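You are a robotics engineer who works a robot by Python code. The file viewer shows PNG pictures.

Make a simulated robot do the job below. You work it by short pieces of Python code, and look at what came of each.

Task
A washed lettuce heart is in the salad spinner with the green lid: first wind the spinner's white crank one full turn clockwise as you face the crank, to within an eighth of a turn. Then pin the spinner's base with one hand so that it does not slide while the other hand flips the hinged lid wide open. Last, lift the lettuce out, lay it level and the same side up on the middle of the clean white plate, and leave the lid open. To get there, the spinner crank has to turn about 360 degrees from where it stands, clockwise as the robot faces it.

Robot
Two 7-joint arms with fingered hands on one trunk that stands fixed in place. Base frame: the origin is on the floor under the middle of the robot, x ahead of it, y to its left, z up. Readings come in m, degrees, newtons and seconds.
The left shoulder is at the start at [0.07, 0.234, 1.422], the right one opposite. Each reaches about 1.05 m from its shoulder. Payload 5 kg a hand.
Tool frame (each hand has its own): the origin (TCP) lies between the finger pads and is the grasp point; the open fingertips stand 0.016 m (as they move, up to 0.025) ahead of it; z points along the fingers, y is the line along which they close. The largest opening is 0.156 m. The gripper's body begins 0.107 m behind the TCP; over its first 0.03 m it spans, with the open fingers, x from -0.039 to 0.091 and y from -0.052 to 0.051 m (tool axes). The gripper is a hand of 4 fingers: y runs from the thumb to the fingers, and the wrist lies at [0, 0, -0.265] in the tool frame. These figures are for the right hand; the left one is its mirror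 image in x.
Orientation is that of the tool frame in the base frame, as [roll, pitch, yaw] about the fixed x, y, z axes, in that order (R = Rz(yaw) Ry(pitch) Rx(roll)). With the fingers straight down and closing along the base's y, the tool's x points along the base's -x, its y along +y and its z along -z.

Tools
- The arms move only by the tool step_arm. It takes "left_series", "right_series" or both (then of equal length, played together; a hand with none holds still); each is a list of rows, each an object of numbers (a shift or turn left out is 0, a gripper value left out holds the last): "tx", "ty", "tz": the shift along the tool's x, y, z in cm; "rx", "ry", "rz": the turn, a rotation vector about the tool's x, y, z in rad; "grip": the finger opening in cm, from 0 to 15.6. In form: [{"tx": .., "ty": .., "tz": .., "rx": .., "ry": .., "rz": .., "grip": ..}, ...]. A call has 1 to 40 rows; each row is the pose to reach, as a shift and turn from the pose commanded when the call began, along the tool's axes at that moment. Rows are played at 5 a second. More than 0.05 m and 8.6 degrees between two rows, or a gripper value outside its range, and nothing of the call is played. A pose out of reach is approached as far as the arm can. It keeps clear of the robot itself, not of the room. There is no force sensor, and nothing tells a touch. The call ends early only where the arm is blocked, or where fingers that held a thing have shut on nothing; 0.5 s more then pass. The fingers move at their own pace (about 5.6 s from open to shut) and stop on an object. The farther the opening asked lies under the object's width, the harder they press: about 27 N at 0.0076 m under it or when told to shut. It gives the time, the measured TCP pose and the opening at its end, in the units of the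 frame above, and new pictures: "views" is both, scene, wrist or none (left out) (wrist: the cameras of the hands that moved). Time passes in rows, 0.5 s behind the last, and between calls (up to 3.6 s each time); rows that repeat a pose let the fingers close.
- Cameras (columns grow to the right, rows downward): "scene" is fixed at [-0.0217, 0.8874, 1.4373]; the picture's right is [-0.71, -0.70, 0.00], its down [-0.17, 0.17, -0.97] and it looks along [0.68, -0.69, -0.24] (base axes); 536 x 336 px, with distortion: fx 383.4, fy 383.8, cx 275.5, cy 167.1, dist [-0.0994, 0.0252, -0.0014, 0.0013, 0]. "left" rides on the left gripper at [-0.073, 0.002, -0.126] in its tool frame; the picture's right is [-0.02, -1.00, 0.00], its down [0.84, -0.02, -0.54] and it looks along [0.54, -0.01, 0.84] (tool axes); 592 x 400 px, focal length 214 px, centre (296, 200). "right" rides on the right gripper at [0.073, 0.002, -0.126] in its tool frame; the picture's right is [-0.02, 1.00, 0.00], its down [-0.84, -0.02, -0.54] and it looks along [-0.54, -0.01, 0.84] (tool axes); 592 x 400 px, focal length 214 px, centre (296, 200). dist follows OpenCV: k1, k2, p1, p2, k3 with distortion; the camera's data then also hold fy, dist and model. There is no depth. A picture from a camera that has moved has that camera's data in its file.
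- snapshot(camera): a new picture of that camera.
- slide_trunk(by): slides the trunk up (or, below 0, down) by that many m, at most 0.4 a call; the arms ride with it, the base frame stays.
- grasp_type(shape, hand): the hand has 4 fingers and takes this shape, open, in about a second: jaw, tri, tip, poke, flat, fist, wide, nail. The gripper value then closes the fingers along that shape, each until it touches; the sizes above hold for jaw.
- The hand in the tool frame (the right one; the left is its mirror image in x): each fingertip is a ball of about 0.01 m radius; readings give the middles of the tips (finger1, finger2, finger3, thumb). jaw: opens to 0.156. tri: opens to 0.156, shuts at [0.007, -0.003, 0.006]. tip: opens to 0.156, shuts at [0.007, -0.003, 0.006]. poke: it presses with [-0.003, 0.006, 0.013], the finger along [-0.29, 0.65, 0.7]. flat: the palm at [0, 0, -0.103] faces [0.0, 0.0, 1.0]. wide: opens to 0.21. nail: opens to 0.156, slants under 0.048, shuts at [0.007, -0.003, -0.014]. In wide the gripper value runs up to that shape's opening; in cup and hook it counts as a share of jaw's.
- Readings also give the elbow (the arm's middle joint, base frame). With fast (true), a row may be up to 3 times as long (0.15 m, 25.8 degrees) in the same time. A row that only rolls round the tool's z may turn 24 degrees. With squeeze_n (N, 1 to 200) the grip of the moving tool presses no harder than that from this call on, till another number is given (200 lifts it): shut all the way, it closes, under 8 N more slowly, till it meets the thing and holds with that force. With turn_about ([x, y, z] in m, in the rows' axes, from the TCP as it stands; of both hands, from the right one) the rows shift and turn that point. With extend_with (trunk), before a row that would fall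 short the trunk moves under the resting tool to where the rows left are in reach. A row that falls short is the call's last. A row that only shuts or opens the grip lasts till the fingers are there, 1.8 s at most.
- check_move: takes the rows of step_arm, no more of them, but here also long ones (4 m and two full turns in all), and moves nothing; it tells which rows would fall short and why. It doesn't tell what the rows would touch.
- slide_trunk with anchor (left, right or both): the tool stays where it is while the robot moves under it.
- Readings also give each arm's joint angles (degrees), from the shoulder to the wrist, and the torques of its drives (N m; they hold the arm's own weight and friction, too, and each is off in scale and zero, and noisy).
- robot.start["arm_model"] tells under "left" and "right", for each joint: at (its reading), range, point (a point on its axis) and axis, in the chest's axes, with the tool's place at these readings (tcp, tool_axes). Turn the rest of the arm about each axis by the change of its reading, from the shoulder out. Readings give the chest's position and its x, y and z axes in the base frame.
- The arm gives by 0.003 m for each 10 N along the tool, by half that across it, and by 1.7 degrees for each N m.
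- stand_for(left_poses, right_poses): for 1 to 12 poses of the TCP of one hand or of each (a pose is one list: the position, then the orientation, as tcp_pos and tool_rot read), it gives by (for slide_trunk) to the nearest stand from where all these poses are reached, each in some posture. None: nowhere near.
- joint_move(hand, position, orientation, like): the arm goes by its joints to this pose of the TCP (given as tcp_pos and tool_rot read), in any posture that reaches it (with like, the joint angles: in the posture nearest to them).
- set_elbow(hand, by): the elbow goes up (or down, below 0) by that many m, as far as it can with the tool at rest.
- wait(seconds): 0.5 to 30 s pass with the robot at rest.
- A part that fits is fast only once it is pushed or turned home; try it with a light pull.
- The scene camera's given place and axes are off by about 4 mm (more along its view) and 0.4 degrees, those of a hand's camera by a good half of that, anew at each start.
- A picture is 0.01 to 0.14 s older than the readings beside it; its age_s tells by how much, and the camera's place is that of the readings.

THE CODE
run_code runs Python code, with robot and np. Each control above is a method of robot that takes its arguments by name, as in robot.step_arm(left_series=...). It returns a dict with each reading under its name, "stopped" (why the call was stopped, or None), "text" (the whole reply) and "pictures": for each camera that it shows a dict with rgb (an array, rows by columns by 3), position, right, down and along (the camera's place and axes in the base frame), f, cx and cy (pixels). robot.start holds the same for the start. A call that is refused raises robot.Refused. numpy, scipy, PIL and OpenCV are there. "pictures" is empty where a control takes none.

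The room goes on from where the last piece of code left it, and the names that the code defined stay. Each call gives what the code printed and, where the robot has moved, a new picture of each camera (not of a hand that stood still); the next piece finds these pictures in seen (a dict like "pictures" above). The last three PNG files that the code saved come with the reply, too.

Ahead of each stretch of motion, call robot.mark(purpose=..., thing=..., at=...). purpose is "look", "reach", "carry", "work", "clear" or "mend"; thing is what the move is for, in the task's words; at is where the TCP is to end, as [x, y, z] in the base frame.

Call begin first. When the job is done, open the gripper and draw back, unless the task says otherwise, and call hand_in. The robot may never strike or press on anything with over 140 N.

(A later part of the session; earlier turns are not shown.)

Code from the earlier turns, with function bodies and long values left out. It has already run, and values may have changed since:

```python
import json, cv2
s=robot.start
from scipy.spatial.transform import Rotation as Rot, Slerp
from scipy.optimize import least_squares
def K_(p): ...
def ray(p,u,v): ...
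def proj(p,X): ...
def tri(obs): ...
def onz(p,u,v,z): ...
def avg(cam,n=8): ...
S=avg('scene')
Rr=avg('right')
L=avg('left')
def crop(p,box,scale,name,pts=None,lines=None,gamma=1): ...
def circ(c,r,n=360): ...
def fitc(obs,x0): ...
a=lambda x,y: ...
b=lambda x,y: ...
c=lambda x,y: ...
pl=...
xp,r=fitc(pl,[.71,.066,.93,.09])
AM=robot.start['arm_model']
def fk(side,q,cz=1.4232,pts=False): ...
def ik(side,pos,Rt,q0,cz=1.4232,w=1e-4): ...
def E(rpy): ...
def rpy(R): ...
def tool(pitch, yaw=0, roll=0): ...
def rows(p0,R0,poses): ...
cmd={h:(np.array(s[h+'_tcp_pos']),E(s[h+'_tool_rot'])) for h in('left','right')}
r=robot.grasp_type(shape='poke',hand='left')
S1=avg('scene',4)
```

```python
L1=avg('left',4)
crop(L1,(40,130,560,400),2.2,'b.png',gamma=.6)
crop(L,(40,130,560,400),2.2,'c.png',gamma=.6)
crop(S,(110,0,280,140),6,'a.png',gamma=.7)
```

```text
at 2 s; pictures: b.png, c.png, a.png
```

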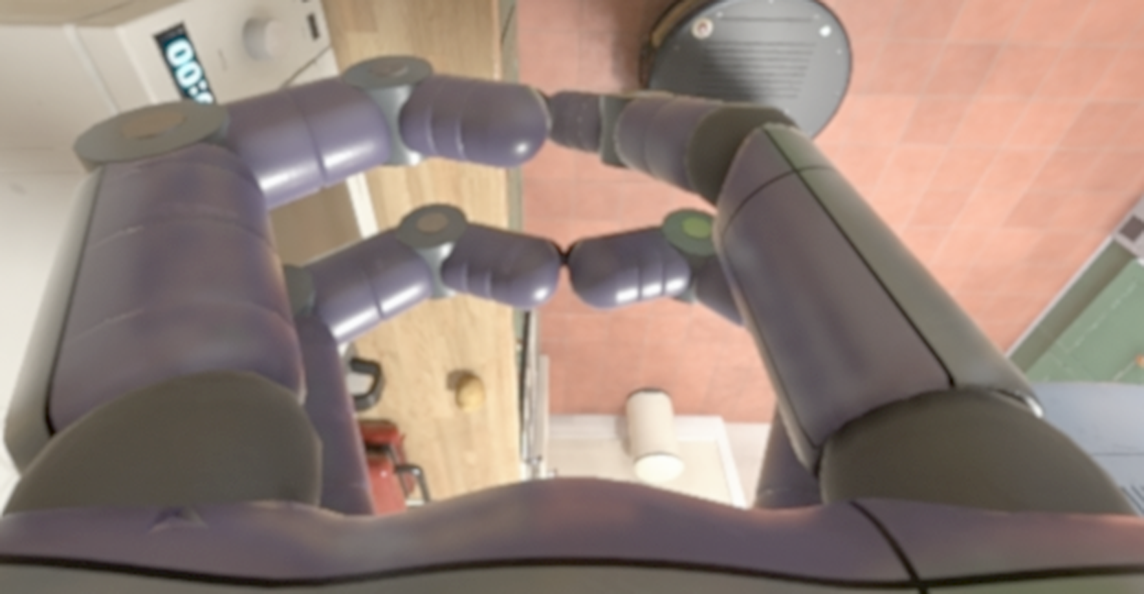

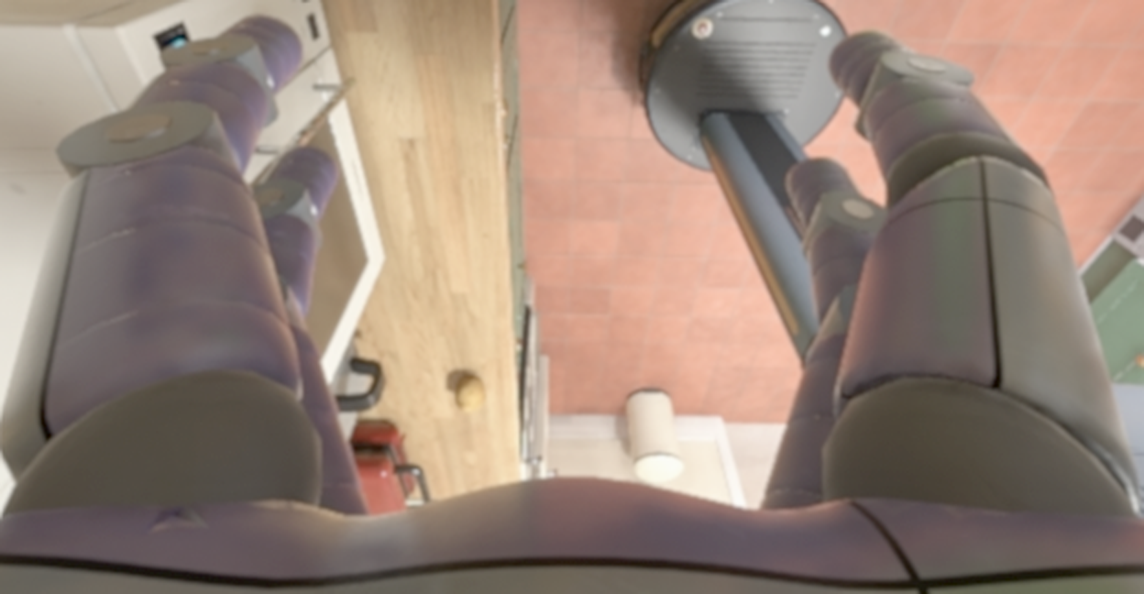

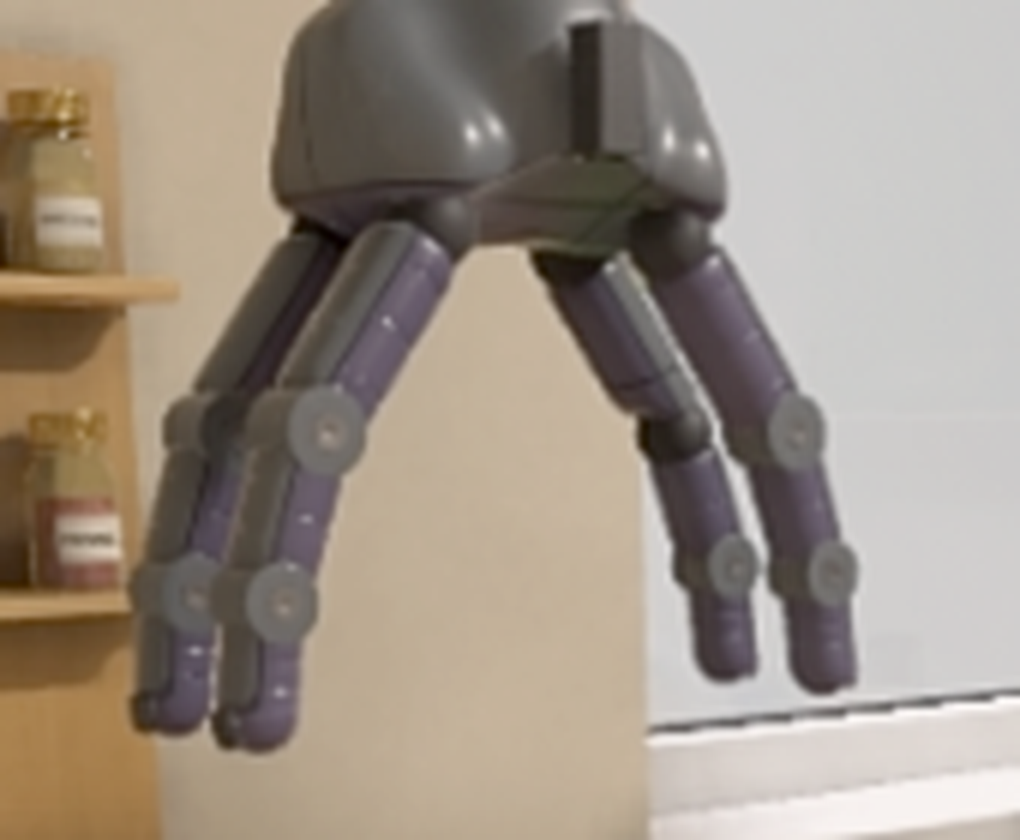

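```python
pL,RL=cmd['left']
def sc(x,y): return (S,110+x/6-.5,y/6-.5)
def lc(x,y): return (L1,40+x/2.2-.5,130+y/2.2-.5)
def onx(ob,xt):
    o,d=ray(*ob);o=RL.T@(o-pL);d=RL.T@d;return o+d*(xt-o[0])/d[0]
for n,(x,y,xt) in dict(f2base=(440,222,.022),f2pip=(345,440,.034),f2dip=(463,550,.033),f3base=(675,235,.022),f3pip=(785,440,.034),f3dip=(693,541,.033),f2pipO=(328,430,.034),f2dipO=(283,602,.033),f2tipO=(262,715,.022),f3pipO=(798,430,.034),f3dipO=(835,573,.033),f3tipO=(820,663,.022)).items(): print(n,onx(sc(x,y),xt))
for n,(x,y,xt) in dict(f1pip=(152,125,-.034),f1dip=(388,70,-.033),f2dip=(433,221,.011),f3dip=(697,227,.011)).items(): print(n,onx(lc(x,y),xt))
for n,o in dict(tpip=[sc(572,465),lc(755,155)],tdip=[sc(557,600),lc(635,130)]).items():
    X,e=tri(o);print(n,RL.T@(X-pL),e)
print((proj(S,pL+RL@np.array([-.0012,-.0021,.0055]))+.5-[110,0])*6)
```

```text
f2base [ 0.022   0.0294 -0.111 ]
f2pip [ 0.034   0.0653 -0.0592]
f2dip [ 0.033   0.0338 -0.0325]
f3base [ 0.022  -0.0425 -0.1115]
f3pip [ 0.034  -0.0693 -0.0583]
f3dip [ 0.033  -0.0376 -0.0321]
f2pipO [ 0.034   0.0696 -0.0615]
f2dipO [ 0.033   0.0833 -0.0226]
f2tipO [0.022  0.0848 0.0044]
f3pipO [ 0.034  -0.074  -0.0609]
f3dipO [ 0.033  -0.0878 -0.0216]
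f3tipO [ 0.022  -0.0913  0.0047]
f1pip [-0.034   0.069  -0.0568]
f1dip [-0.033   0.0388 -0.0298]
f2dip [ 0.011   0.0352 -0.028 ]
f3dip [ 0.011  -0.0359 -0.0288]
tpip [-0.0241 -0.0375 -0.0502] [array([-1.1,  0.9]), array([4.1, 4. ])]
tdip [-0.0092 -0.0204 -0.0147] [array([-1.1,  0.5]), array([2.5, 2.2])]
[[514.1235 683.9158]]
at 2 s; pictures: none, as the robot has not moved
```

```python
def chain(pts,rs,n=5):
    P=[];Rr_=[]
    for i in range(len(pts)-1):
        for t in np.linspace(0,1,n,endpoint=False):
            P.append((1-t)*np.array(pts[i])+t*np.array(pts[i+1]));Rr_.append(rs[i] if t==0 else min(rs[i],rs[i+1]))
    P.append(np.array(pts[-1]));Rr_.append(rs[-1]);return np.c_[np.array(P),Rr_]
rs=[.014,.0135,.0115,.01]
f1=chain([(-.022,.036,-.11),(-.022,.069,-.057),(-.022,.039,-.03),(-.022,.015,-.0375)],rs)
f2=chain([(.022,.036,-.11),(.022,.067,-.057),(.022,.0355,-.029),(.022,.0094,-.0376)],rs)
f3=f2*[1,-1,1,1]
th=chain([(-.022,-.036,-.11),(-.024,-.04,-.048),(-.009,-.02,-.014),(-.001,-.002,.0055)],rs)
body=np.array([(x,y,z,.02) for x in(-.02,.02) for y in(-.032,.032) for z in(-.125,-.15)]+[(-.075,0,-.128,.022)]+[(0,0,z,.05) for z in(-.19,-.23,-.265)])
other=np.r_[f1,f2,f3,th[:8],body]; TIP=th[-1,:3]
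HUB=np.array([.619,.369,.972]);RC=.036;ZC=.913;C=np.array([.789,.369])
def sdcyl(P,c,ax,r,h):
    d=P-c;a=d@ax;rad=np.linalg.norm(d-np.outer(a,ax),axis=1)-r;a=abs(a)-h
    return np.minimum(np.maximum(rad,a),0)+np.hypot(np.maximum(rad,0),np.maximum(a,0))
def sdbox(P,c,h):
    q=abs(P-c)-h;return np.linalg.norm(np.maximum(q,0),axis=1)+np.minimum(q.max(1),0)
ex,ey,ez=np.eye(3)
def er(a): a=np.radians(a);return np.array([0,-np.cos(a),-np.sin(a)])   # a: clockwise from the start as the robot sees it
def et(a): return er(a+90)
def ball(a,x=.592,tilt=8): 
    p=HUB+er(a)*(RC+.0215*np.sin(np.radians(tilt)))-et(a)*.0215*np.cos(np.radians(tilt));p[0]=x;return p
def clear(R,x=.592):
    o=[]
    for a_ in range(0,360,15):
        p=ball(a_,x)-R@TIP;P=other[:,:3]@R.T+p;T=th[8:,:3]@R.T+p
        k=HUB+er(a_)*RC;k[0]=.589
        o.append([(P[:,2]-other[:,3]-ZC).min(),(T[:-3,2]-th[8:-3,3]-ZC).min(),(sdcyl(P,k,ex,.0115,.008)-other[:,3]).min(),(sdcyl(P,HUB,ex,.043,.003)-other[:,3]).min(),(sdcyl(P,np.r_[C,.98],ez,.13,.066)-other[:,3]).min(),(sdcyl(T,k,ex,.0115,.008)-th[8:,3]).min()])
    return np.min(o,0)
out=[]
for pit in range(15,56,5):
  for yaw in range(-45,46,5):
    for roll in range(-180,180,15):
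        R=tool(pit,yaw,roll);d=R@np.array([.29,.65,.7])
        if d[0]<.75: continue
        c_=clear(R);out.append((min(c_[0]-.003,c_[2],c_[3],c_[4])+1.5*c_[5],pit,yaw,roll,np.degrees(np.arccos(d[0])),c_))
out.sort(key=lambda t:-t[0])
for o in out[:25]:print(np.round(o[0],4),o[1:4],round(o[4]),o[5])
```

```text
0.0037 (45, 5, 120) 3 [ 0.0069  0.003   0.0056  0.0052  0.0461 -0.0001]
0.0033 (45, 10, 135) 6 [ 0.0078  0.0039  0.0054  0.005   0.0461 -0.001 ]
0.0027 (45, 0, 120) 5 [ 0.0069  0.003   0.0055  0.0058  0.0473 -0.0008]
0.0024 (40, 25, 150) 3 [ 0.0057  0.0034  0.0054  0.0038  0.0449 -0.0001]
0.0023 (45, 10, 120) 7 [ 0.0069  0.003   0.0057  0.0041  0.0449 -0.0011]
0.002 (45, 15, 135) 4 [ 0.0078  0.0039  0.0054  0.0025  0.0433 -0.0003]
0.002 (40, 25, 165) 11 [ 0.0102  0.0061  0.0058  0.0051  0.0481 -0.0021]
0.0019 (45, 5, 135) 10 [ 0.0078  0.0039  0.0055  0.0058  0.0488 -0.0019]
0.0017 (45, -5, 105) 4 [ 0.0051  0.0031  0.0055  0.005   0.0461 -0.0003]
0.0013 (35, 30, 165) 5 [ 0.0055  0.0041  0.0055  0.006   0.0489 -0.0008]
0.0013 (40, 20, 150) 6 [ 0.0057  0.0034  0.0054  0.0068  0.0492 -0.0009]
0.0013 (45, -5, 120) 10 [ 0.0069  0.003   0.0055  0.0057  0.0486 -0.0018]
0.0012 (40, 20, 165) 15 [ 0.0102  0.0061  0.0056  0.0077  0.0507 -0.0029]
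0.0012 (45, 10, 150) 16 [ 0.0103  0.0056  0.0057  0.006   0.049  -0.003 ]
0.001 (45, -10, 105) 5 [ 0.0051  0.0031  0.0056  0.0047  0.0458 -0.0007]
0.001 (45, 15, 150) 12 [ 0.0103  0.0056  0.0059  0.0042  0.0466 -0.0021]
0.0005 (45, 0, 135) 15 [ 0.0078  0.0039  0.0056  0.0066  0.0497 -0.0028]
0.0003 (35, 35, 165) 4 [ 0.0055  0.0041  0.0055  0.0011  0.043  -0.0005]
0.0003 (45, 0, 105) 7 [ 0.0051  0.0031  0.0055  0.0053  0.0464 -0.0012]
-0.0 (45, 15, 120) 11 [ 0.0069  0.003   0.0056  0.0031  0.0437 -0.002 ]
-0.0 (35, 25, 165) 9 [ 0.0055  0.0041  0.0056  0.0087  0.0517 -0.0017]
-0.0 (35, 35, -180) 12 [ 0.0062  0.0074  0.0059  0.0033  0.0463 -0.0022]
-0.0001 (40, 15, 150) 10 [ 0.0057  0.0034  0.0055  0.0086  0.0516 -0.0019]
-0.0002 (40, 15, 165) 20 [ 0.0102  0.0061  0.0055  0.0104  0.0534 -0.0037]
-0.0002 (45, -10, 120) 15 [ 0.0069  0.003   0.0057  0.0057  0.0487 -0.0027]
at 2 s; pictures: none, as the robot has not moved
```

```python
other=np.r_[f1,f2,f3,th[:6],body]
def tiltf(a): return 10-20*np.exp(-((a-122)/50.)**2)
def sdcap(P,a,b,r):
    t=np.clip((P-a)@(b-a)/((b-a)@(b-a)),0,1);return np.linalg.norm(P-a-np.outer(t,b-a),axis=1)-r
def clear(R,x=.592):
    o=[]
    for a_ in range(0,360,15):
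        p=ball(a_,x,tiltf(a_))-R@TIP;P=other[:,:3]@R.T+p;T=th[6:,:3]@R.T+p
        k=HUB+er(a_)*RC;k[0]=.589
        o.append([(P[:,2]-other[:,3]-ZC).min(),(T[:-3,2]-th[6:-3,3]-ZC).min(),(sdcyl(P,k,ex,.0115,.008)-other[:,3]).min(),(np.minimum(sdcap(P,HUB,HUB+er(a_)*RC,.006),sdbox(P,np.array([.648,.369,.957]),np.array([.016,.022,.044])))-other[:,3]).min(),(sdcyl(P,np.r_[C,.98],ez,.13,.066)-other[:,3]).min(),(sdcyl(T,k,ex,.0115,.008)-th[6:,3]).min()])
    return np.min(o,0)
qL=np.array(s['left_joint angles'])
for roll in range(-180,180,15):
  out=[]
  for pit in range(10,61,5):
    for yaw in range(-55,56,5):
        R=tool(pit,yaw,roll);d=R@np.array([.29,.65,.7])
        if d[0]<.8: continue
        c_=clear(R);out.append((min(c_[0]-.003,c_[2],c_[3],c_[4],.012)+1.*c_[5],pit,yaw,roll,np.degrees(np.arccos(d[0])),c_))
  if out:
    o=max(out,key=lambda t:t[0])
    if o[0]>0:
      R=tool(*o[1:4]);q=qL.copy();sl=Slerp([0,1],Rot.from_matrix([RL,R]))
      for t in np.linspace(0,1,12)[1:]: q,e=ik('left',pL*(1-t)+t*np.array([.59,.369,.975]),sl(t).as_matrix(),q)
      print(np.round(o[0],4),o[1:4],round(o[4]),o[5],q.round(),round(e,4))
```

```text
0.0028 (35, 30, -180) 15 [ 0.0121  0.0132  0.0056  0.0078  0.0498 -0.0028] [ -65.  146.   19.  117. -156.   66. -124.] 0.0031
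0.0015 (50, -20, 60) 23 [ 0.0093  0.015   0.0058  0.0059  0.0335 -0.0043] [  10.   88.  -42.  106. -101.   20. -151.] 0.0
0.0023 (50, -15, 75) 16 [ 0.0107  0.0135  0.0056  0.0053  0.037  -0.003 ] [   7.   87.  -37.  108. -115.   23. -149.] 0.0
0.0035 (50, -10, 90) 10 [ 0.0131  0.0123  0.0054  0.0054  0.037  -0.0019] [   3.   86.  -31.  110. -125.   28. -150.] 0.0
0.0055 (45, -5, 105) 4 [ 0.011   0.009   0.0058  0.009   0.046  -0.0003] [  -1.   86.  -28.  115. -145.   28. -143.] 0.0
0.0053 (45, 5, 120) 3 [ 0.0134  0.0089  0.0054  0.009   0.0461 -0.0001] [ -55.  110.   20.  119. -161.   38. -113.] 0.0
0.0056 (45, 15, 135) 4 [ 0.0143  0.0097  0.0059  0.0074  0.0433 -0.0003] [ -56.  126.   17.  119. -159.   46. -106.] 0.0
0.0053 (40, 25, 150) 3 [ 0.0115  0.0093  0.0054  0.0078  0.0449 -0.0001] [ -60.  144.   16.  119. -157.   57.  -98.] 0.0
0.005 (35, 35, 165) 4 [ 0.0114  0.01    0.0055  0.006   0.043  -0.0005] [ -65.  146.   21.  116. -150.   68. -109.] 0.0227
at 2 s; pictures: none, as the robot has not moved
```

```python
M=np.array([-1,1,1,1]);otherR=other*M;thR=th*M;TIPR=thR[-1,:3]
qR=np.array(s['right_joint angles']);pR,RR=cmd['right']
PIN=np.array([.645,.358,1.011])
def clearR(R):
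    p=PIN-R@TIPR;A=np.r_[otherR,thR[6:-4]];P=A[:,:3]@R.T+p
    k=HUB+er(0)*RC;k[0]=.589
    return np.array([(sdcyl(P,np.r_[C,1.1],ez,.131,.2)-A[:,3]).min(),(sdcap(P,k,HUB+er(0)*RC,.012)-A[:,3]).min(),(P[:,2]-A[:,3]).min()-ZC,
      (sdcap(P,np.array([.645,.369,1.045]),np.array([.6,.369,1.16]),.03)-A[:,3]).min(), .40-(P[:,1]+A[:,3]).max()])
for roll in range(-180,180,30):
  out=[]
  for pit in range(10,61,5):
    for yaw in range(30,91,5):
        R=tool(pit,yaw,roll);d=R@np.array([-.29,.65,.7])
        if d[2]>-.3: continue
        c_=clearR(R);out.append((min(c_[0]*2,c_[1],c_[3],c_[4]),pit,yaw,roll,d,c_))
  if out:
    o=max(out,key=lambda t:t[0])
    R=tool(*o[1:4]);q=qR.copy();sl=Slerp([0,1],Rot.from_matrix([RR,R]))
    for t in np.linspace(0,1,12)[1:]: q,e=ik('right',pR*(1-t)+t*PIN,sl(t).as_matrix(),q)
    print(np.round(o[0],4),o[1:4],o[4].round(2),o[5],q.round(),round(e,4))
```

```text
-0.0049 (10, 55, -180) [ 0.9   0.15 -0.41] [-0.0007  0.0012  0.0698 -0.0049  0.0348] [ 17.  -8. -55.  72.  13.  -9.  86.] 0.0
-0.0109 (10, 60, -150) [ 0.66  0.3  -0.69] [-0.0046  0.003   0.0418 -0.0109  0.0388] [  70.    1. -111.   76.  133.   25.   68.] 0.0
-0.0132 (10, 65, -120) [ 0.31  0.48 -0.82] [-0.002  -0.0091  0.0252 -0.0132  0.0428] [ 54.   6. -86.  72. 141.   3.  65.] 0.0
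-0.0101 (10, 80, -90) [-0.19  0.62 -0.76] [-0.0017 -0.01    0.0254 -0.0101  0.0458] [  83.  -15. -146.   43. -104.  -42.   40.] 0.0001
-0.0076 (10, 70, -60) [-0.33  0.78 -0.53] [-0.0038 -0.0063  0.0245 -0.0056  0.0493] [  79.   -7. -133.   52.  -97.  -31.   51.] 0.0001
-0.0052 (20, 40, -30) [ 0.03  0.95 -0.31] [ 0.0071 -0.0033  0.0554 -0.0052  0.0149] [  78.   -8. -132.   71.  -16.  -43.   10.] 0.0
-0.0266 (50, 45, 0) [ 0.02  0.93 -0.35] [-0.0133  0.0316  0.0958 -0.0265 -0.0043] [  81.   -8. -115.   74.   47.  -40.  -24.] 0.0
-0.039 (60, 60, 30) [ 0.06  0.94 -0.32] [-0.0183  0.0302  0.0951 -0.039  -0.0094] [  79.  -11. -105.   66.   72.  -46.  -35.] 0.0
-0.0566 (55, 30, 120) [ 0.93 -0.13 -0.33] [-0.0283  0.0207  0.0915 -0.035  -0.0122] [  78.  -14. -111.   68.   50.  -53.  103.] 0.0
-0.012 (35, 40, 150) [ 0.93 -0.15 -0.34] [-0.0049  0.006   0.0763 -0.012   0.0223] [ 55.  -2. -96.  75.   5. -44. 130.] 0.0
at 2 s; pictures: none, as the robot has not moved
```

```python
def track(side,q,p0,R0,poses,cz,n=10,pr=True):
    for p1,R1 in poses:
        sl=Slerp([0,1],Rot.from_matrix([R0,R1]));em=0
        for t in np.linspace(0,1,n+1)[1:]:
            q,e=ik(side,np.array(p0)*(1-t)+t*np.array(p1),sl(t).as_matrix(),q,cz);em=max(e,em)
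        p0,R0=p1,R1
        if pr:print(' ',side,np.round(p1,3),q.round(),round(em,4),fk(side,q,cz,True)[2][3].round(2))
    return q
RPIN=tool(8,76,180);dpin=np.array([np.cos(np.radians(76)),np.sin(np.radians(76)),0])
PPIN=np.r_[C,.985]-.07*dpin
RCR=tool(46,-6,102)
for cz in(1.4232,1.35,1.29):
    print(cz);dz=np.array([0,0,cz-1.4232])
    track('right',qR,pR+dz,RR,[([.70,.1,1.1],tool(20,72,180)),(PPIN,RPIN)],cz)
    track('left',qL,pL+dz,RL,[([.59,.33,1.0],RCR),([.59,.369,.93],RCR),([.59,.41,.97],RCR),([.59,.369,1.02],RCR),([.665,.369,1.055],tool(70)),([.79,.369,1.23],tool(70)),([.95,.369,1.27],tool(10)),([.789,.369,.96],tool(88))],cz)
print(robot.stand_for(left_poses=[[.59,.369,.93,*rpy(RCR)],[.59,.33,1.0,*rpy(RCR)],[.79,.369,1.23,*rpy(tool(70))],[.789,.369,.95,*rpy(tool(88))]],right_poses=[[*PPIN,*rpy(RPIN)]])['text'])
```

```text
1.4232
  right [0.7 0.1 1.1] [ 66.  41. -85.  97. 120. -19.  37.] 0.0 [ 0.33 -0.44  1.31]
  right [0.772 0.301 0.985] [ 52. -19. -14.  19.  92. -50. -14.] 0.0449 [ 0.35 -0.11  1.25]
  left [0.59 0.33 1.  ] [  -3.   83.  -23.  119. -142.   35. -144.] 0.0 [0.1  0.58 1.37]
  left [0.59  0.369 0.93 ] [  -5.   79.  -26.  109. -145.   27. -148.] 0.0 [0.09 0.58 1.34]
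  left [0.59 0.41 0.97] [  -6.   90.  -26.  110. -135.   21. -148.] 0.0 [0.1  0.58 1.41]
  left [0.59  0.369 1.02 ] [  -3.   93.  -24.  118. -135.   28. -143.] 0.0 [0.1  0.58 1.43]
  left [0.665 0.369 1.055] [  22.   54.  -16.   96. -128.   83.  -76.] 0.0 [0.18 0.51 1.24]
  left [0.79  0.369 1.23 ] [  58.   40.  -23.   71. -135.   98.  -85.] 0.0 [0.32 0.45 1.3 ]
  left [0.95  0.369 1.27 ] [  40.   36.  -15.   73. -146.   27.  -85.] 0.0 [0.28 0.43 1.22]
  left [0.789 0.369 0.96 ] [  57.   26.  -29.   35. -142.   85.  -96.] 0.0 [0.36 0.37 1.27]
1.35
  right [0.7 0.1 1.1] [ 76.  43. -88. 102. 117. -19.  48.] 0.0 [ 0.34 -0.45  1.28]
  right [0.772 0.301 0.985] [ 55.  -5. -55.  39. 126. -39.  -1.] 0.0001 [ 0.36 -0.17  1.17]
  left [0.59 0.33 1.  ] [  -0.   95.  -20.  124. -131.   35. -142.] 0.0 [0.1  0.58 1.37]
  left [0.59  0.369 0.93 ] [  -4.   91.  -23.  116. -137.   28. -143.] 0.0 [0.1  0.58 1.34]
  left [0.59 0.41 0.97] [  -4.  104.  -25.  115. -127.   19. -144.] 0.0 [0.1  0.58 1.42]
  left [0.59  0.369 1.02 ] [  -1.  107.  -22.  122. -124.   25. -142.] 0.0 [0.1  0.57 1.44]
  left [0.665 0.369 1.055] [  29.   56.  -16.   98. -124.   90.  -75.] 0.0 [0.19 0.52 1.19]
  left [0.79  0.369 1.23 ] [  66.   39.  -25.   68. -134.  104.  -86.] 0.0 [0.34 0.44 1.26]
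  left [0.95  0.369 1.27 ] [  45.   38.  -16.   75. -145.   34.  -84.] 0.0 [0.29 0.44 1.17]
  left [0.789 0.369 0.96 ] [  59.   29.  -30.   43. -139.   93.  -93.] 0.0 [0.35 0.39 1.21]
1.29
  right [0.7 0.1 1.1] [ 82.  45. -89. 105. 116. -20.  56.] 0.0 [ 0.34 -0.46  1.25]
  right [0.772 0.301 0.985] [ 57.   1. -61.  53. 124. -33.  11.] 0.0 [ 0.37 -0.21  1.11]
  left [0.59 0.33 1.  ] [   6.  103.  -20.  126. -120.   35. -144.] 0.0 [0.09 0.58 1.36]
  left [0.59  0.369 0.93 ] [   2.  100.  -26.  120. -128.   27. -143.] 0.0 [0.1  0.58 1.34]
  left [0.59 0.41 0.97] [   2.  113.  -28.  118. -113.   16. -150.] 0.0 [0.1  0.56 1.42]
  left [0.59  0.369 1.02 ] [   5.  116.  -23.  124. -109.   23. -148.] 0.0 [0.09 0.55 1.44]
  left [0.665 0.369 1.055] [-35. 120.  22.  97. -74.  53. -68.] 0.0001 [0.2  0.53 1.43]
  left [0.79  0.369 1.23 ] [-44. 139.  36.  63. -54.  69. -84.] 0.0 [0.28 0.45 1.47]
  left [0.95  0.369 1.27 ] [ -59.  130.   54.   75. -140.   18.  -16.] 0.0002 [0.29 0.49 1.4 ]
  left [0.789 0.369 0.96 ] [-65. 146.  25.  58. -41.  60. -90.] 0.0827 [0.35 0.42 1.39]
by: -0.3
at 2 s; pictures: scene
```

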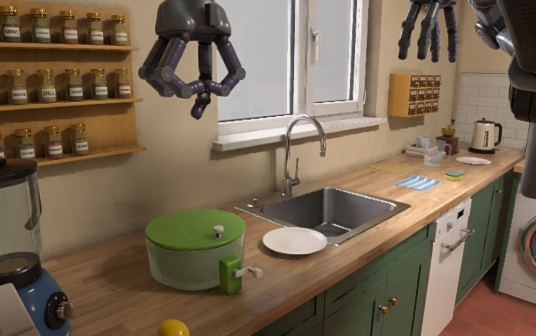

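```python
print('left',robot.stand_for(left_poses=[[.59,.369,.93,*rpy(RCR)],[.59,.33,1.0,*rpy(RCR)],[.79,.369,1.23,*rpy(tool(70))]])['text'])
print('lettuce',robot.stand_for(left_poses=[[.789,.369,.95,*rpy(tool(88))]])['text'],robot.stand_for(left_poses=[[.713,.062,.95,*rpy(tool(88))]])['text'])
for yaw in(68,72,76):
  for pit in(8,15,22):
    d=np.array([np.cos(np.radians(yaw)),np.sin(np.radians(yaw)),0])
    print(yaw,pit,robot.stand_for(right_poses=[[*(np.r_[C,.985]-.07*d),*rpy(tool(pit,yaw,180))]])['text'])
print(robot.check_move(right_series=rows(*cmd['right'],[([.70,.1,1.1],tool(20,72,180)),(PPIN,RPIN)]))['text'])
print(robot.check_move(right_series=rows(*cmd['right'],[([.70,.1,1.25],tool(20,72,180)),(PPIN+[0,0,.15],RPIN)]))['text'])
print(robot.check_move(left_series=rows(*cmd['left'],[([.55,.33,1.05],RCR)]+[(ball(a_,.592,tiltf(a_))-RCR@TIP,RCR) for a_ in range(0,361,30)]))['text'])
print(robot.check_move(left_series=rows(*cmd['left'],[([.55,.33,1.2],RCR)]+[(ball(a_,.592,tiltf(a_))-RCR@TIP+[0,0,.15],RCR) for a_ in range(0,361,30)]))['text'])
```

```text
left by: 0.0
lettuce by: -0.2 by: -0.2
68 8 by: -0.4
68 15 by: -0.3
68 22 by: -0.3
72 8 by: -0.4
72 15 by: -0.3
72 22 by: -0.3
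76 8 by: -0.4
76 15 by: -0.3
76 22 by: -0.3
right hand would fall short: row 2 (row 2: the arm is stretched; short by 0.02 m and 1.0 degrees; the last pose is in reach with the trunk moved by -0.05 m; with extend_with the robot looks for a place from which the rows are in reach)
right fingertips at the last pose, as now bent (base frame): [[0.858, 0.29, 1.005], [0.856, 0.284, 0.962], [0.688, 0.326, 0.962], [0.689, 0.332, 1.006]]
every row is in reach
right fingertips at the last pose, as now bent (base frame): [[0.858, 0.29, 1.155], [0.857, 0.284, 1.112], [0.688, 0.326, 1.112], [0.689, 0.332, 1.156]]
every row is in reach
left fingertips at the last pose, as now bent (base frame): [[0.569, 0.307, 1.032], [0.577, 0.351, 1.035], [0.563, 0.356, 1.021], [0.593, 0.328, 0.994]]
every row is in reach
left fingertips at the last pose, as now bent (base frame): [[0.569, 0.307, 1.182], [0.577, 0.351, 1.185], [0.563, 0.356, 1.171], [0.593, 0.329, 1.144]]
at 2 s; pictures: scene
```

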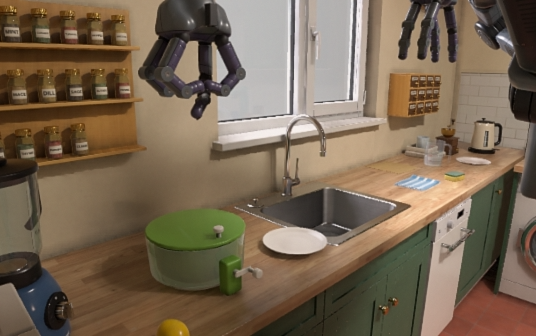

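```python
def path(p0,R0,way,step=.035,ang=7.,n=None,ease=True):
    ps=[np.array(p0)]+[np.array(w[0],float) for w in way];Rs=[R0]+[w[1] for w in way]
    c=[0]
    for i in range(len(way)):
        c.append(c[-1]+max(np.linalg.norm(ps[i+1]-ps[i])/step,np.degrees(Rot.from_matrix(Rs[i].T@Rs[i+1]).magnitude())/ang,1e-3))
    if n is None: n=int(np.ceil(c[-1]))+(2 if ease else 0)
    w=np.ones(n)
    if ease and n>=5: w[0]=w[-1]=.35;w[1]=w[-2]=.75
    ts=np.minimum(np.cumsum(w)/w.sum()*c[-1],c[-1]);sl=Slerp(c,Rot.from_matrix(Rs));ps=np.array(ps)
    return [[np.array([np.interp(t,c,ps[:,k]) for k in range(3)]),sl(t).as_matrix()] for t in ts]
def brief(r,hs=('left','right')):
    print('t',r['time_s'],'stopped',r['stopped'],'chest',r['chest position'])
    for h in hs:
        print(h,r[h+'_tcp_pos'],'err mm',((np.array(r[h+'_tcp_pos'])-cmd[h][0])*1000).round(1),'rot err',np.degrees(Rot.from_matrix(E(r[h+'_tool_rot'])@cmd[h][1].T).as_rotvec()).round(1),'w',r[h+'_gripper_width'])
        print('  q',r[h+'_joint angles'],'tau',r[h+'_joint torques'],'elbow',r[h+'_elbow']);print('  tips',r[h+'_fingertips'])
def go(left=None,right=None,check=False,**kw):
    a={}
    if left:a['left_series']=rows(*cmd['left'],left)
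    if right:a['right_series']=rows(*cmd['right'],right)
    if check: 
        t=robot.check_move(**a)['text'];print(t);return 'every row is in reach' in t
    r=robot.step_arm(**a,**kw)
    for h,P in(('left',left),('right',right)):
        if P: cmd[h]=(np.array(P[-1][0],float),P[-1][1])
    brief(r,[h for h,P in(('left',left),('right',right)) if P])
    if r['stopped']:print(r['text'])
    global last;last=r
    return r
robot.mark(purpose='reach',thing='spinner crank',at=[.592,.33,.998])
r=robot.slide_trunk(by=-.13)
for h in cmd: cmd[h]=(cmd[h][0]+[0,0,-.13],E([180,0,180]))
brief(r)
pl=path(*cmd['left'],[([.555,.33,1.04],RCR)],n=20);pr=path(*cmd['right'],[([.69,.08,1.09],tool(18,74,180))],n=20)
if go(pl,pr,check=True): r=go(pl,pr)
```

```text
t 3.7 stopped None chest [-0.0007, 0.0004, 1.2916]
left [0.504, 0.5414, 1.2475] err mm [-0.2  0.2  0. ] rot err [0.1 0.  0.1] w 0.0
  q [6.7, 122.2, -7.2, 86.8, -58.1, 92.2, -96.5] tau [13.33, 20.06, 11.88, -6.0, 1.17, -0.03, 0.02] elbow [0.0815, 0.5341, 1.4769]
  tips [[-0.0214, 0.0147, -0.0401], [0.0219, 0.0138, -0.04], [0.0219, -0.0131, -0.039], [0.0005, -0.0004, 0.0064]]
right [0.37, -0.0044, 1.3512] err mm [0.  0.7 0.2] rot err [-0.1 -0.1 -0. ] w 0.1559
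  q [118.7, 33.8, -65.8, 118.7, 132.8, -109.7, 8.1] tau [11.76, -0.43, 11.04, -6.56, -1.17, 0.05, 0.03] elbow [0.3326, -0.4077, 1.4488]
  tips [[0.0216, 0.0868, 0.007], [-0.0222, 0.0873, 0.0056], [-0.0215, -0.0873, 0.0057], [0.0221, -0.0871, 0.0061]]
every row is in reach
left fingertips at the last pose, as now bent (base frame): [[0.532, 0.308, 1.074], [0.543, 0.35, 1.081], [0.525, 0.358, 1.062], [0.56, 0.33, 1.035]]
right fingertips at the last pose, as now bent (base frame): [[0.777, 0.068, 1.109], [0.773, 0.055, 1.067], [0.606, 0.103, 1.067], [0.61, 0.116, 1.109]]
t 8.2 stopped None chest [0.0008, 0.001, 1.2915]
left [0.556, 0.3297, 1.0394] err mm [ 1.  -0.3 -0.6] rot err [0.1 0.3 0. ] w 0.0
  q [21.9, 111.2, -33.2, 132.1, -113.5, 33.0, -145.9] tau [11.0, 14.35, 11.58, -2.54, 0.71, -0.77, 0.01] elbow [0.0557, 0.5688, 1.4059]
  tips [[-0.0214, 0.0147, -0.0401], [0.0219, 0.0138, -0.04], [0.0219, -0.0131, -0.039], [0.0005, -0.0004, 0.0064]]
right [0.6906, 0.0806, 1.0892] err mm [ 0.6  0.6 -0.8] rot err [-0.1 -0.2  0. ] w 0.1559
  q [77.7, 47.6, -85.2, 104.8, 126.4, -23.0, 41.3] tau [18.02, -0.18, 17.28, 2.78, -0.45, 1.25, 0.03] elbow [0.328, -0.4713, 1.2411]
  tips [[0.0216, 0.0868, 0.007], [-0.0222, 0.0873, 0.0056], [-0.0215, -0.0873, 0.0057], [0.0221, -0.0871, 0.0061]]
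at 8 s; pictures: scene, right, left
```

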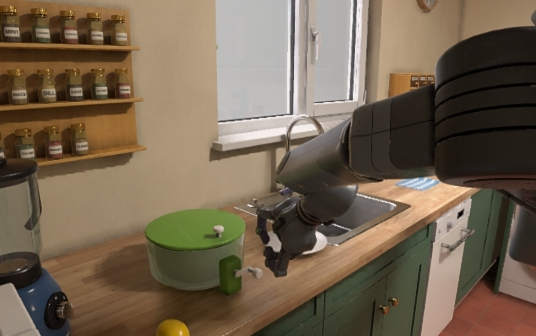

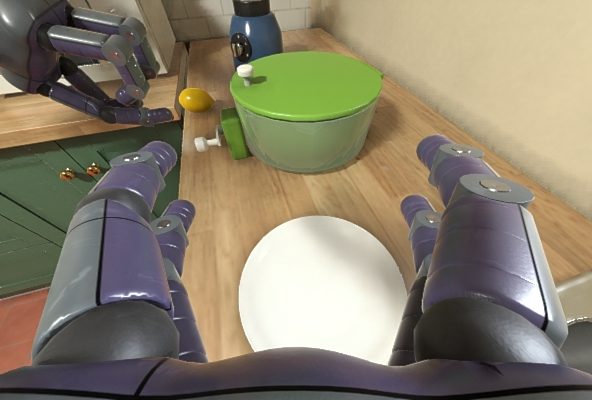

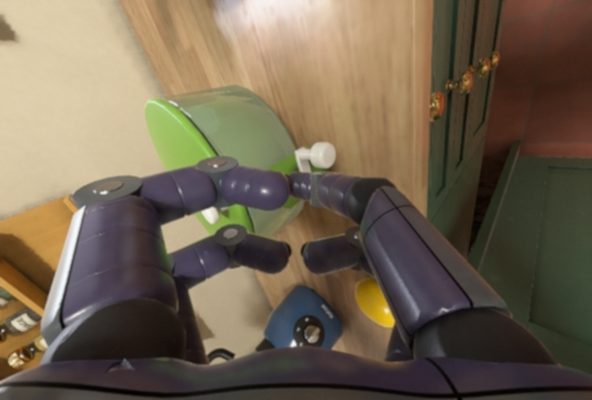

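```python
S2=avg('scene');R2=avg('right');L2=avg('left')
crop(R2,(185,45,305,175),8,'a.png')
crop(L2,(270,125,360,195),10,'b.png')
crop(R2,(285,45,405,185),7,'c.png')
```

```text
at 8 s; pictures: a.png, b.png, c.png
```

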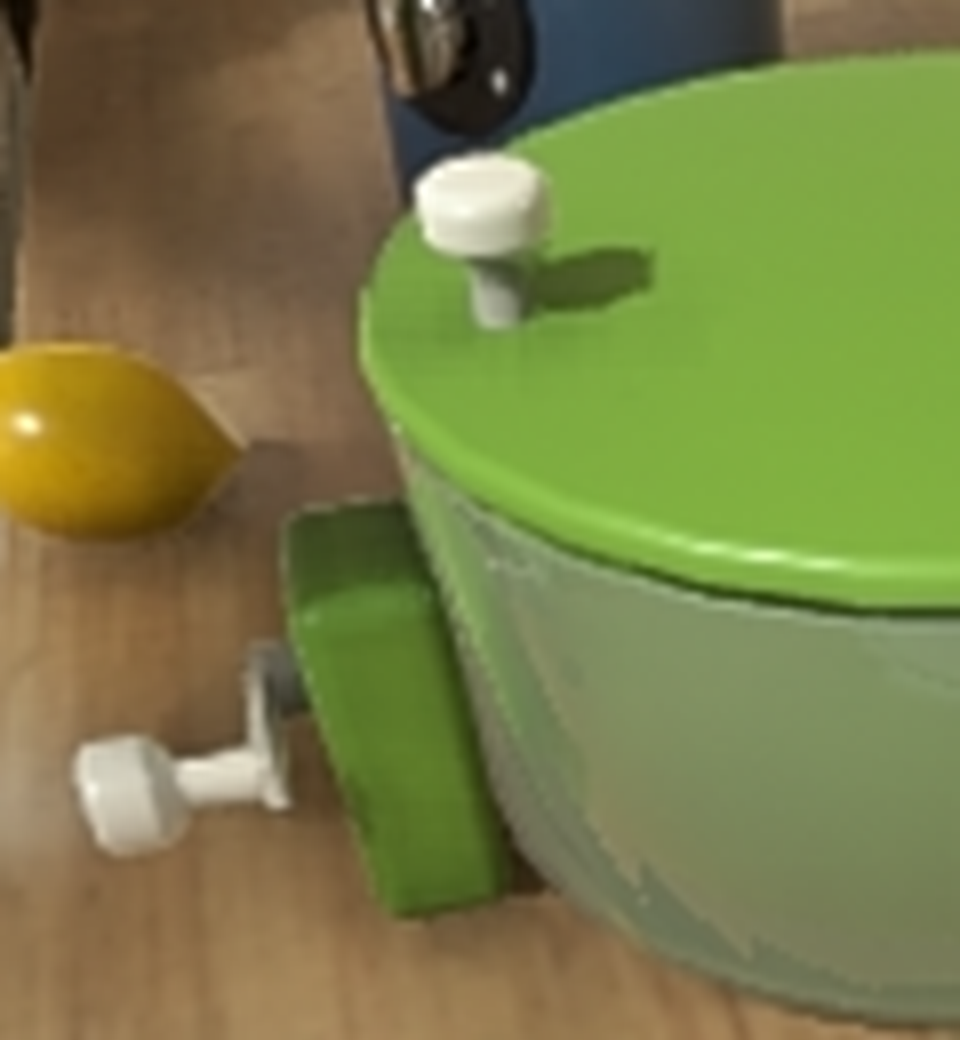

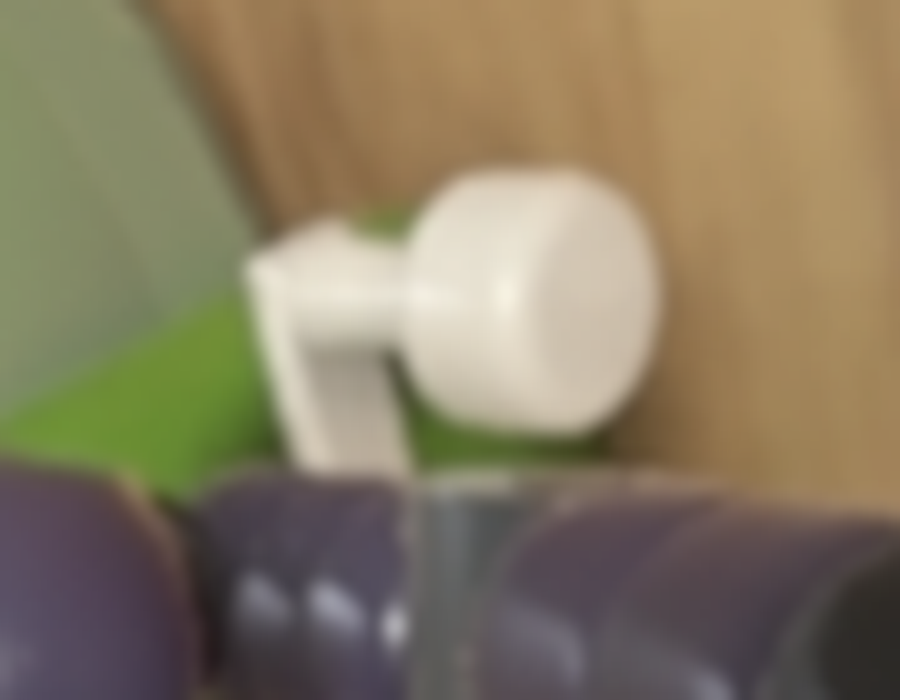

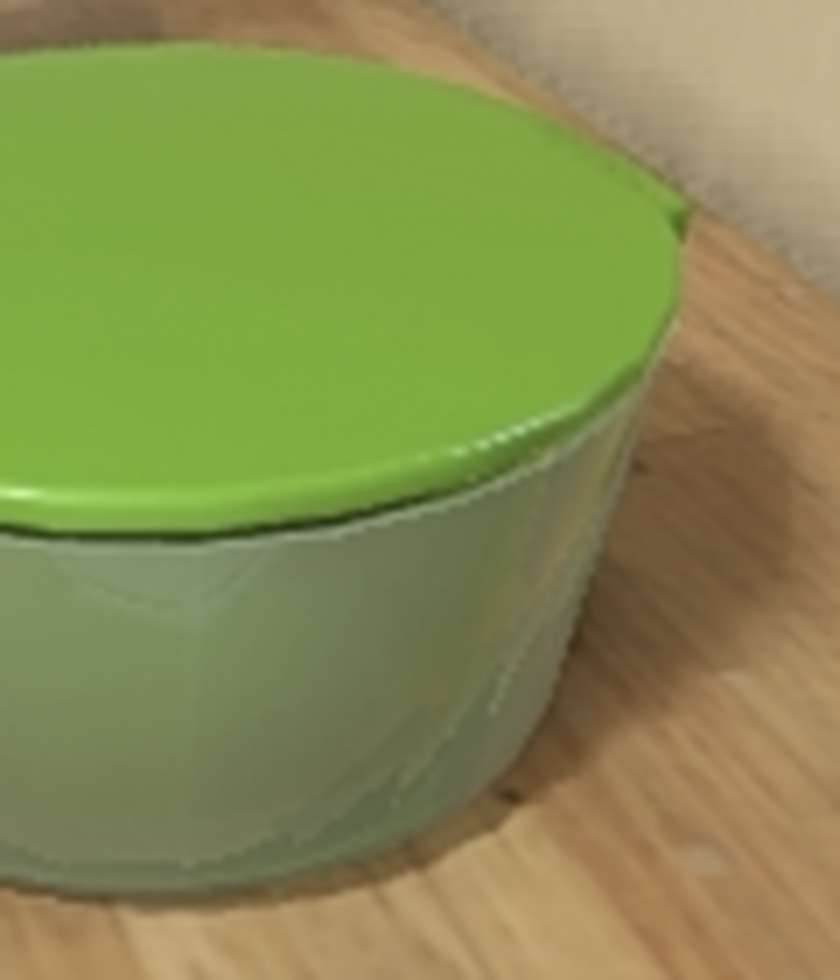

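```python
a=lambda x,y:('s',S,135+x/8-.5,195+y/8-.5)
b=lambda x,y:('r',Rr,355+x/9-.5,155+y/9-.5)
c=lambda x,y:('l',L,345+x/10-.5,y/10-.5)
d=lambda x,y:('r',R2,185+x/8-.5,45+y/8-.5)
e=lambda x,y:('l',L2,270+x/10-.5,125+y/10-.5)
f=lambda x,y:('r',R2,285+x/7-.5,45+y/7-.5)
PT={'knob':[a(982,624),b(440,97),c(540,578),d(133,795),e(533,302)],
 'hub':[a(818,632),b(522,178),c(398,397),d(266,675)],
 'armend':[a(925,592),c(596,398),d(272,783),e(297,245)],
 'btfl':[a(742,555),b(592,240),c(365,272),d(293,518)],
 'btfr':[a(838,512),b(480,245),c(580,275),d(300,622)],
 'bbfr':[a(852,748),b(380,152),d(397,917)],
 'lidknobtop':[a(668,260),d(482,182)],
 'lidknobbase':[a(668,333),d(498,316)],
 'hingeR':[b(340,908),f(690,208)],
}
def adj(p,x):
    q=dict(p);B=np.array([p['right'],p['down'],p['along']]).T
    q['position']=np.array(p['position'])+B@x[:3];B=B@Rot.from_rotvec(x[3:]).as_matrix()
    q['right'],q['down'],q['along']=B.T;return q
for k,v in PT.items():print(k,tri([o[1:] for o in v]))
# known points: fingertips
tipL=np.array(last['left_tcp_pos'])+E(last['left_tool_rot'])@np.array([.0005,-.0004,.0064])
print(tipL,proj(R2,tipL),proj(S2,tipL),proj(L2,tipL))
KN=[(('s',S,110+262/6-.5,715/6-.5),pL+RL@np.array([.022,.088,.006])),(('s',S,110+820/6-.5,663/6-.5),pL+RL@np.array([.022,-.088,.006]))]
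names=list(PT);ci={'s':0,'r':6,'l':12}
def res(x):
    o=[]
    for i,k in enumerate(names):
        for t,p,u,v in PT[k]: o+=list((proj(adj(p,x[ci[t]:ci[t]+6]),x[18+3*i:21+3*i])[0]-[u,v])/.6)
    for (t,p,u,v),X in KN: o+=list((proj(adj(p,x[ci[t]:ci[t]+6]),X)[0]-[u,v])/.8)
    sg=np.array([.003]*3+[.005]*3)
    return np.r_[o,x[:6]/sg,x[6:12]/sg/.6,x[12:18]/sg/.6]
x0=np.r_[np.zeros(18),np.concatenate([tri([o[1:] for o in PT[k]])[0] for k in names])]
rr=least_squares(res,x0,loss='soft_l1');XA=rr.x
print(XA[:18].reshape(3,6))
for i,k in enumerate(names):print(k,XA[18+3*i:21+3*i])
A=lambda t,p:adj(p,XA[ci[t]:ci[t]+6])
# counter height by photo-consistency
def ortho(p,z,xs,ys):
    X,Y=np.meshgrid(xs,ys);uv=proj(p,np.c_[X.ravel(),Y.ravel(),0*X.ravel()+z]).astype(np.float32).reshape(*X.shape,2)
    g=cv2.remap(p['rgb'].astype(np.float32).mean(2),uv[...,0],uv[...,1],cv2.INTER_LINEAR)
    g=cv2.GaussianBlur(g,(0,0),1.5)-cv2.GaussianBlur(g,(0,0),8);return (g-g.mean())/g.std()
zs=np.arange(.895,.93,.001)
for nm,(p1,p2) in dict(R2L2=(A('r',R2),A('l',L2)),LL2=(A('l',L),A('l',L2)),RrR2=(A('r',Rr),A('r',R2)),SR2=(A('s',S),A('r',R2)),LR2=(A('l',L),A('r',R2))).items():
    xs=np.arange(.59,.665,.001);ys=np.arange(.21,.31,.001)
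    sc_=[(ortho(p1,z,xs,ys)*ortho(p2,z,xs,ys)).mean() for z in zs];print(nm,zs[np.argmax(sc_)],max(sc_))
```

```text
knob (array([0.5884, 0.3338, 0.9717]), [array([-0.3, -0.1]), array([-0.1,  0.4]), array([-1.2,  0.6]), array([-1.3,  1.3]), array([-2.5, -0.2])])
hub (array([0.6196, 0.3707, 0.9731]), [array([ 0. , -0.7]), array([-0.1,  0.2]), array([-0.8, -0.8]), array([-1.1,  1. ])])
armend (array([0.6189, 0.3297, 0.9704]), [array([-0.3, -0.6]), array([-0.7,  0.2]), array([-0.5,  1.5]), array([-1.1,  0.5])])
btfl (array([0.6341, 0.3883, 0.9988]), [array([-0.5, -0.4]), array([0.1, 0.8]), array([-0.3,  0.3]), array([-1.2,  1.6])])
btfr (array([0.6345, 0.3488, 0.9976]), [array([ 0.2, -0.1]), array([-0.1,  0.5]), array([-0.7,  0.4]), array([-0.2,  0.4])])
bbfr (array([0.6354, 0.3469, 0.9156]), [array([-0.3, -0.4]), array([ 0.3, -0. ]), array([-0.1,  0.9])])
lidknobtop (array([0.6912, 0.3679, 1.0698]), [array([-0.3, -0.4]), array([-0.3,  0.9])])
lidknobbase (array([0.6901, 0.3694, 1.0454]), [array([-0.1, -0.1]), array([-0.1,  0.2])])
hingeR (array([0.9329, 0.3501, 1.0362]), [array([-0.1,  0.4]), array([-0.8,  0.6])])
[0.5603 0.3298 1.0346] [[164.7938 115.1852]] [[266.1203 251.9046]] [[294.6392 184.8366]]
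[[-0.0021  0.0017  0.0008  0.0014 -0.     -0.0033]
 [-0.0002  0.0017 -0.0003 -0.0009  0.0003 -0.0022]
 [-0.0015  0.0002  0.0002  0.0008 -0.001  -0.001 ]]
knob [0.5892 0.3345 0.9705]
hub [0.62   0.3715 0.9716]
armend [0.6196 0.3297 0.9701]
btfl [0.6348 0.3895 0.9977]
btfr [0.6351 0.3495 0.9962]
bbfr [0.6355 0.3471 0.9146]
lidknobtop [0.6911 0.3693 1.0686]
lidknobbase [0.6898 0.3704 1.0437]
hingeR [0.9357 0.3521 1.0346]
R2L2 0.91 0.20428926
LL2 0.911 0.046931013
RrR2 0.912 0.9334799
SR2 0.909 0.33962363
LR2 0.909 0.20784494
at 8 s; pictures: none, as the robot has not moved
```

```python
HUB=np.array([.620,.3697,.971]);RC=.035;ZC=.911;TIP=np.array([.0005,-.0004,.0064])
def ball(a,x=.592,tilt=8,D=.022): 
    p=HUB+er(a)*(RC+D*np.sin(np.radians(tilt)))-et(a)*D*np.cos(np.radians(tilt));p[0]=x;return p
OFF=np.array([-.0008,.0003,.0006])
def cpose(a_): return [ball(a_,.5925,tiltf(a_))-RCR@TIP+OFF,RCR]
print([round(ball(a_,.592,tiltf(a_))[2]-.01-ZC,4) for a_ in range(80,170,10)])
robot.mark(purpose='reach',thing='spinner crank',at=list(cpose(-8)[0]))
p1=cpose(-8)[0]
pl=path(*cmd['left'],[(p1+[-.006,0,.012],RCR),(p1,RCR)],step=.015)
r=go(pl,views='none')
Rn=robot.snapshot(camera='right')['pictures']['right'];crop(Rn,(120,60,280,180),6,'a.png')
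robot.mark(purpose='work',thing='spinner crank',at=list(cpose(80)[0]))
r=go([cpose(a_) for a_ in(-2,5,13,22,32,42,52,62,72,80)],views='none')
Rn=avg('right',3);Sn=avg('scene',3)
def kn(a_): k=HUB+er(a_)*RC;k[0]=.589;return k
crop(A('r',Rn),(150,45,400,200),4,'b.png',pts=[kn(80),XA[36:39],XA[42:45],XA[33:36]])
crop(A('s',Sn),(135,185,335,315),5,'c.png',pts=[kn(80),XA[36:39]],gamma=.8)
```

```text
[np.float64(0.0193), np.float64(0.0163), np.float64(0.0142), np.float64(0.0129), np.float64(0.0122), np.float64(0.012), np.float64(0.0127), np.float64(0.0144), np.float64(0.0175)]
t 9.8 stopped None chest [0.0006, 0.001, 1.2914]
left [0.5871, 0.3346, 1.002] err mm [-0.3  0.1 -1.3] rot err [-0.   0.3  0.2] w 0.0
  q [17.5, 100.7, -31.1, 126.1, -119.6, 36.4, -147.7] tau [11.94, 14.62, 12.18, -0.64, 0.51, -0.75, -0.05] elbow [0.0813, 0.5824, 1.3476]
  tips [[-0.0214, 0.0147, -0.0401], [0.0219, 0.0138, -0.04], [0.0219, -0.0131, -0.039], [0.0005, -0.0004, 0.0064]]
t 12.3 stopped None chest [0.0007, 0.0011, 1.2914]
left [0.5882, 0.3422, 0.9467] err mm [0.8 0.1 1. ] rot err [-0.   0.3  0.2] w 0.0
  q [14.1, 95.9, -34.0, 123.1, -128.8, 34.0, -144.7] tau [12.72, 16.17, 12.68, 1.33, 0.55, -0.53, 0.04] elbow [0.0915, 0.5855, 1.3171]
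  tips [[-0.0214, 0.0147, -0.0401], [0.0219, 0.0138, -0.04], [0.0219, -0.0131, -0.039], [0.0013, -0.0007, 0.0061]]
at 12 s; pictures: scene, left, a.png, b.png, c.png
```

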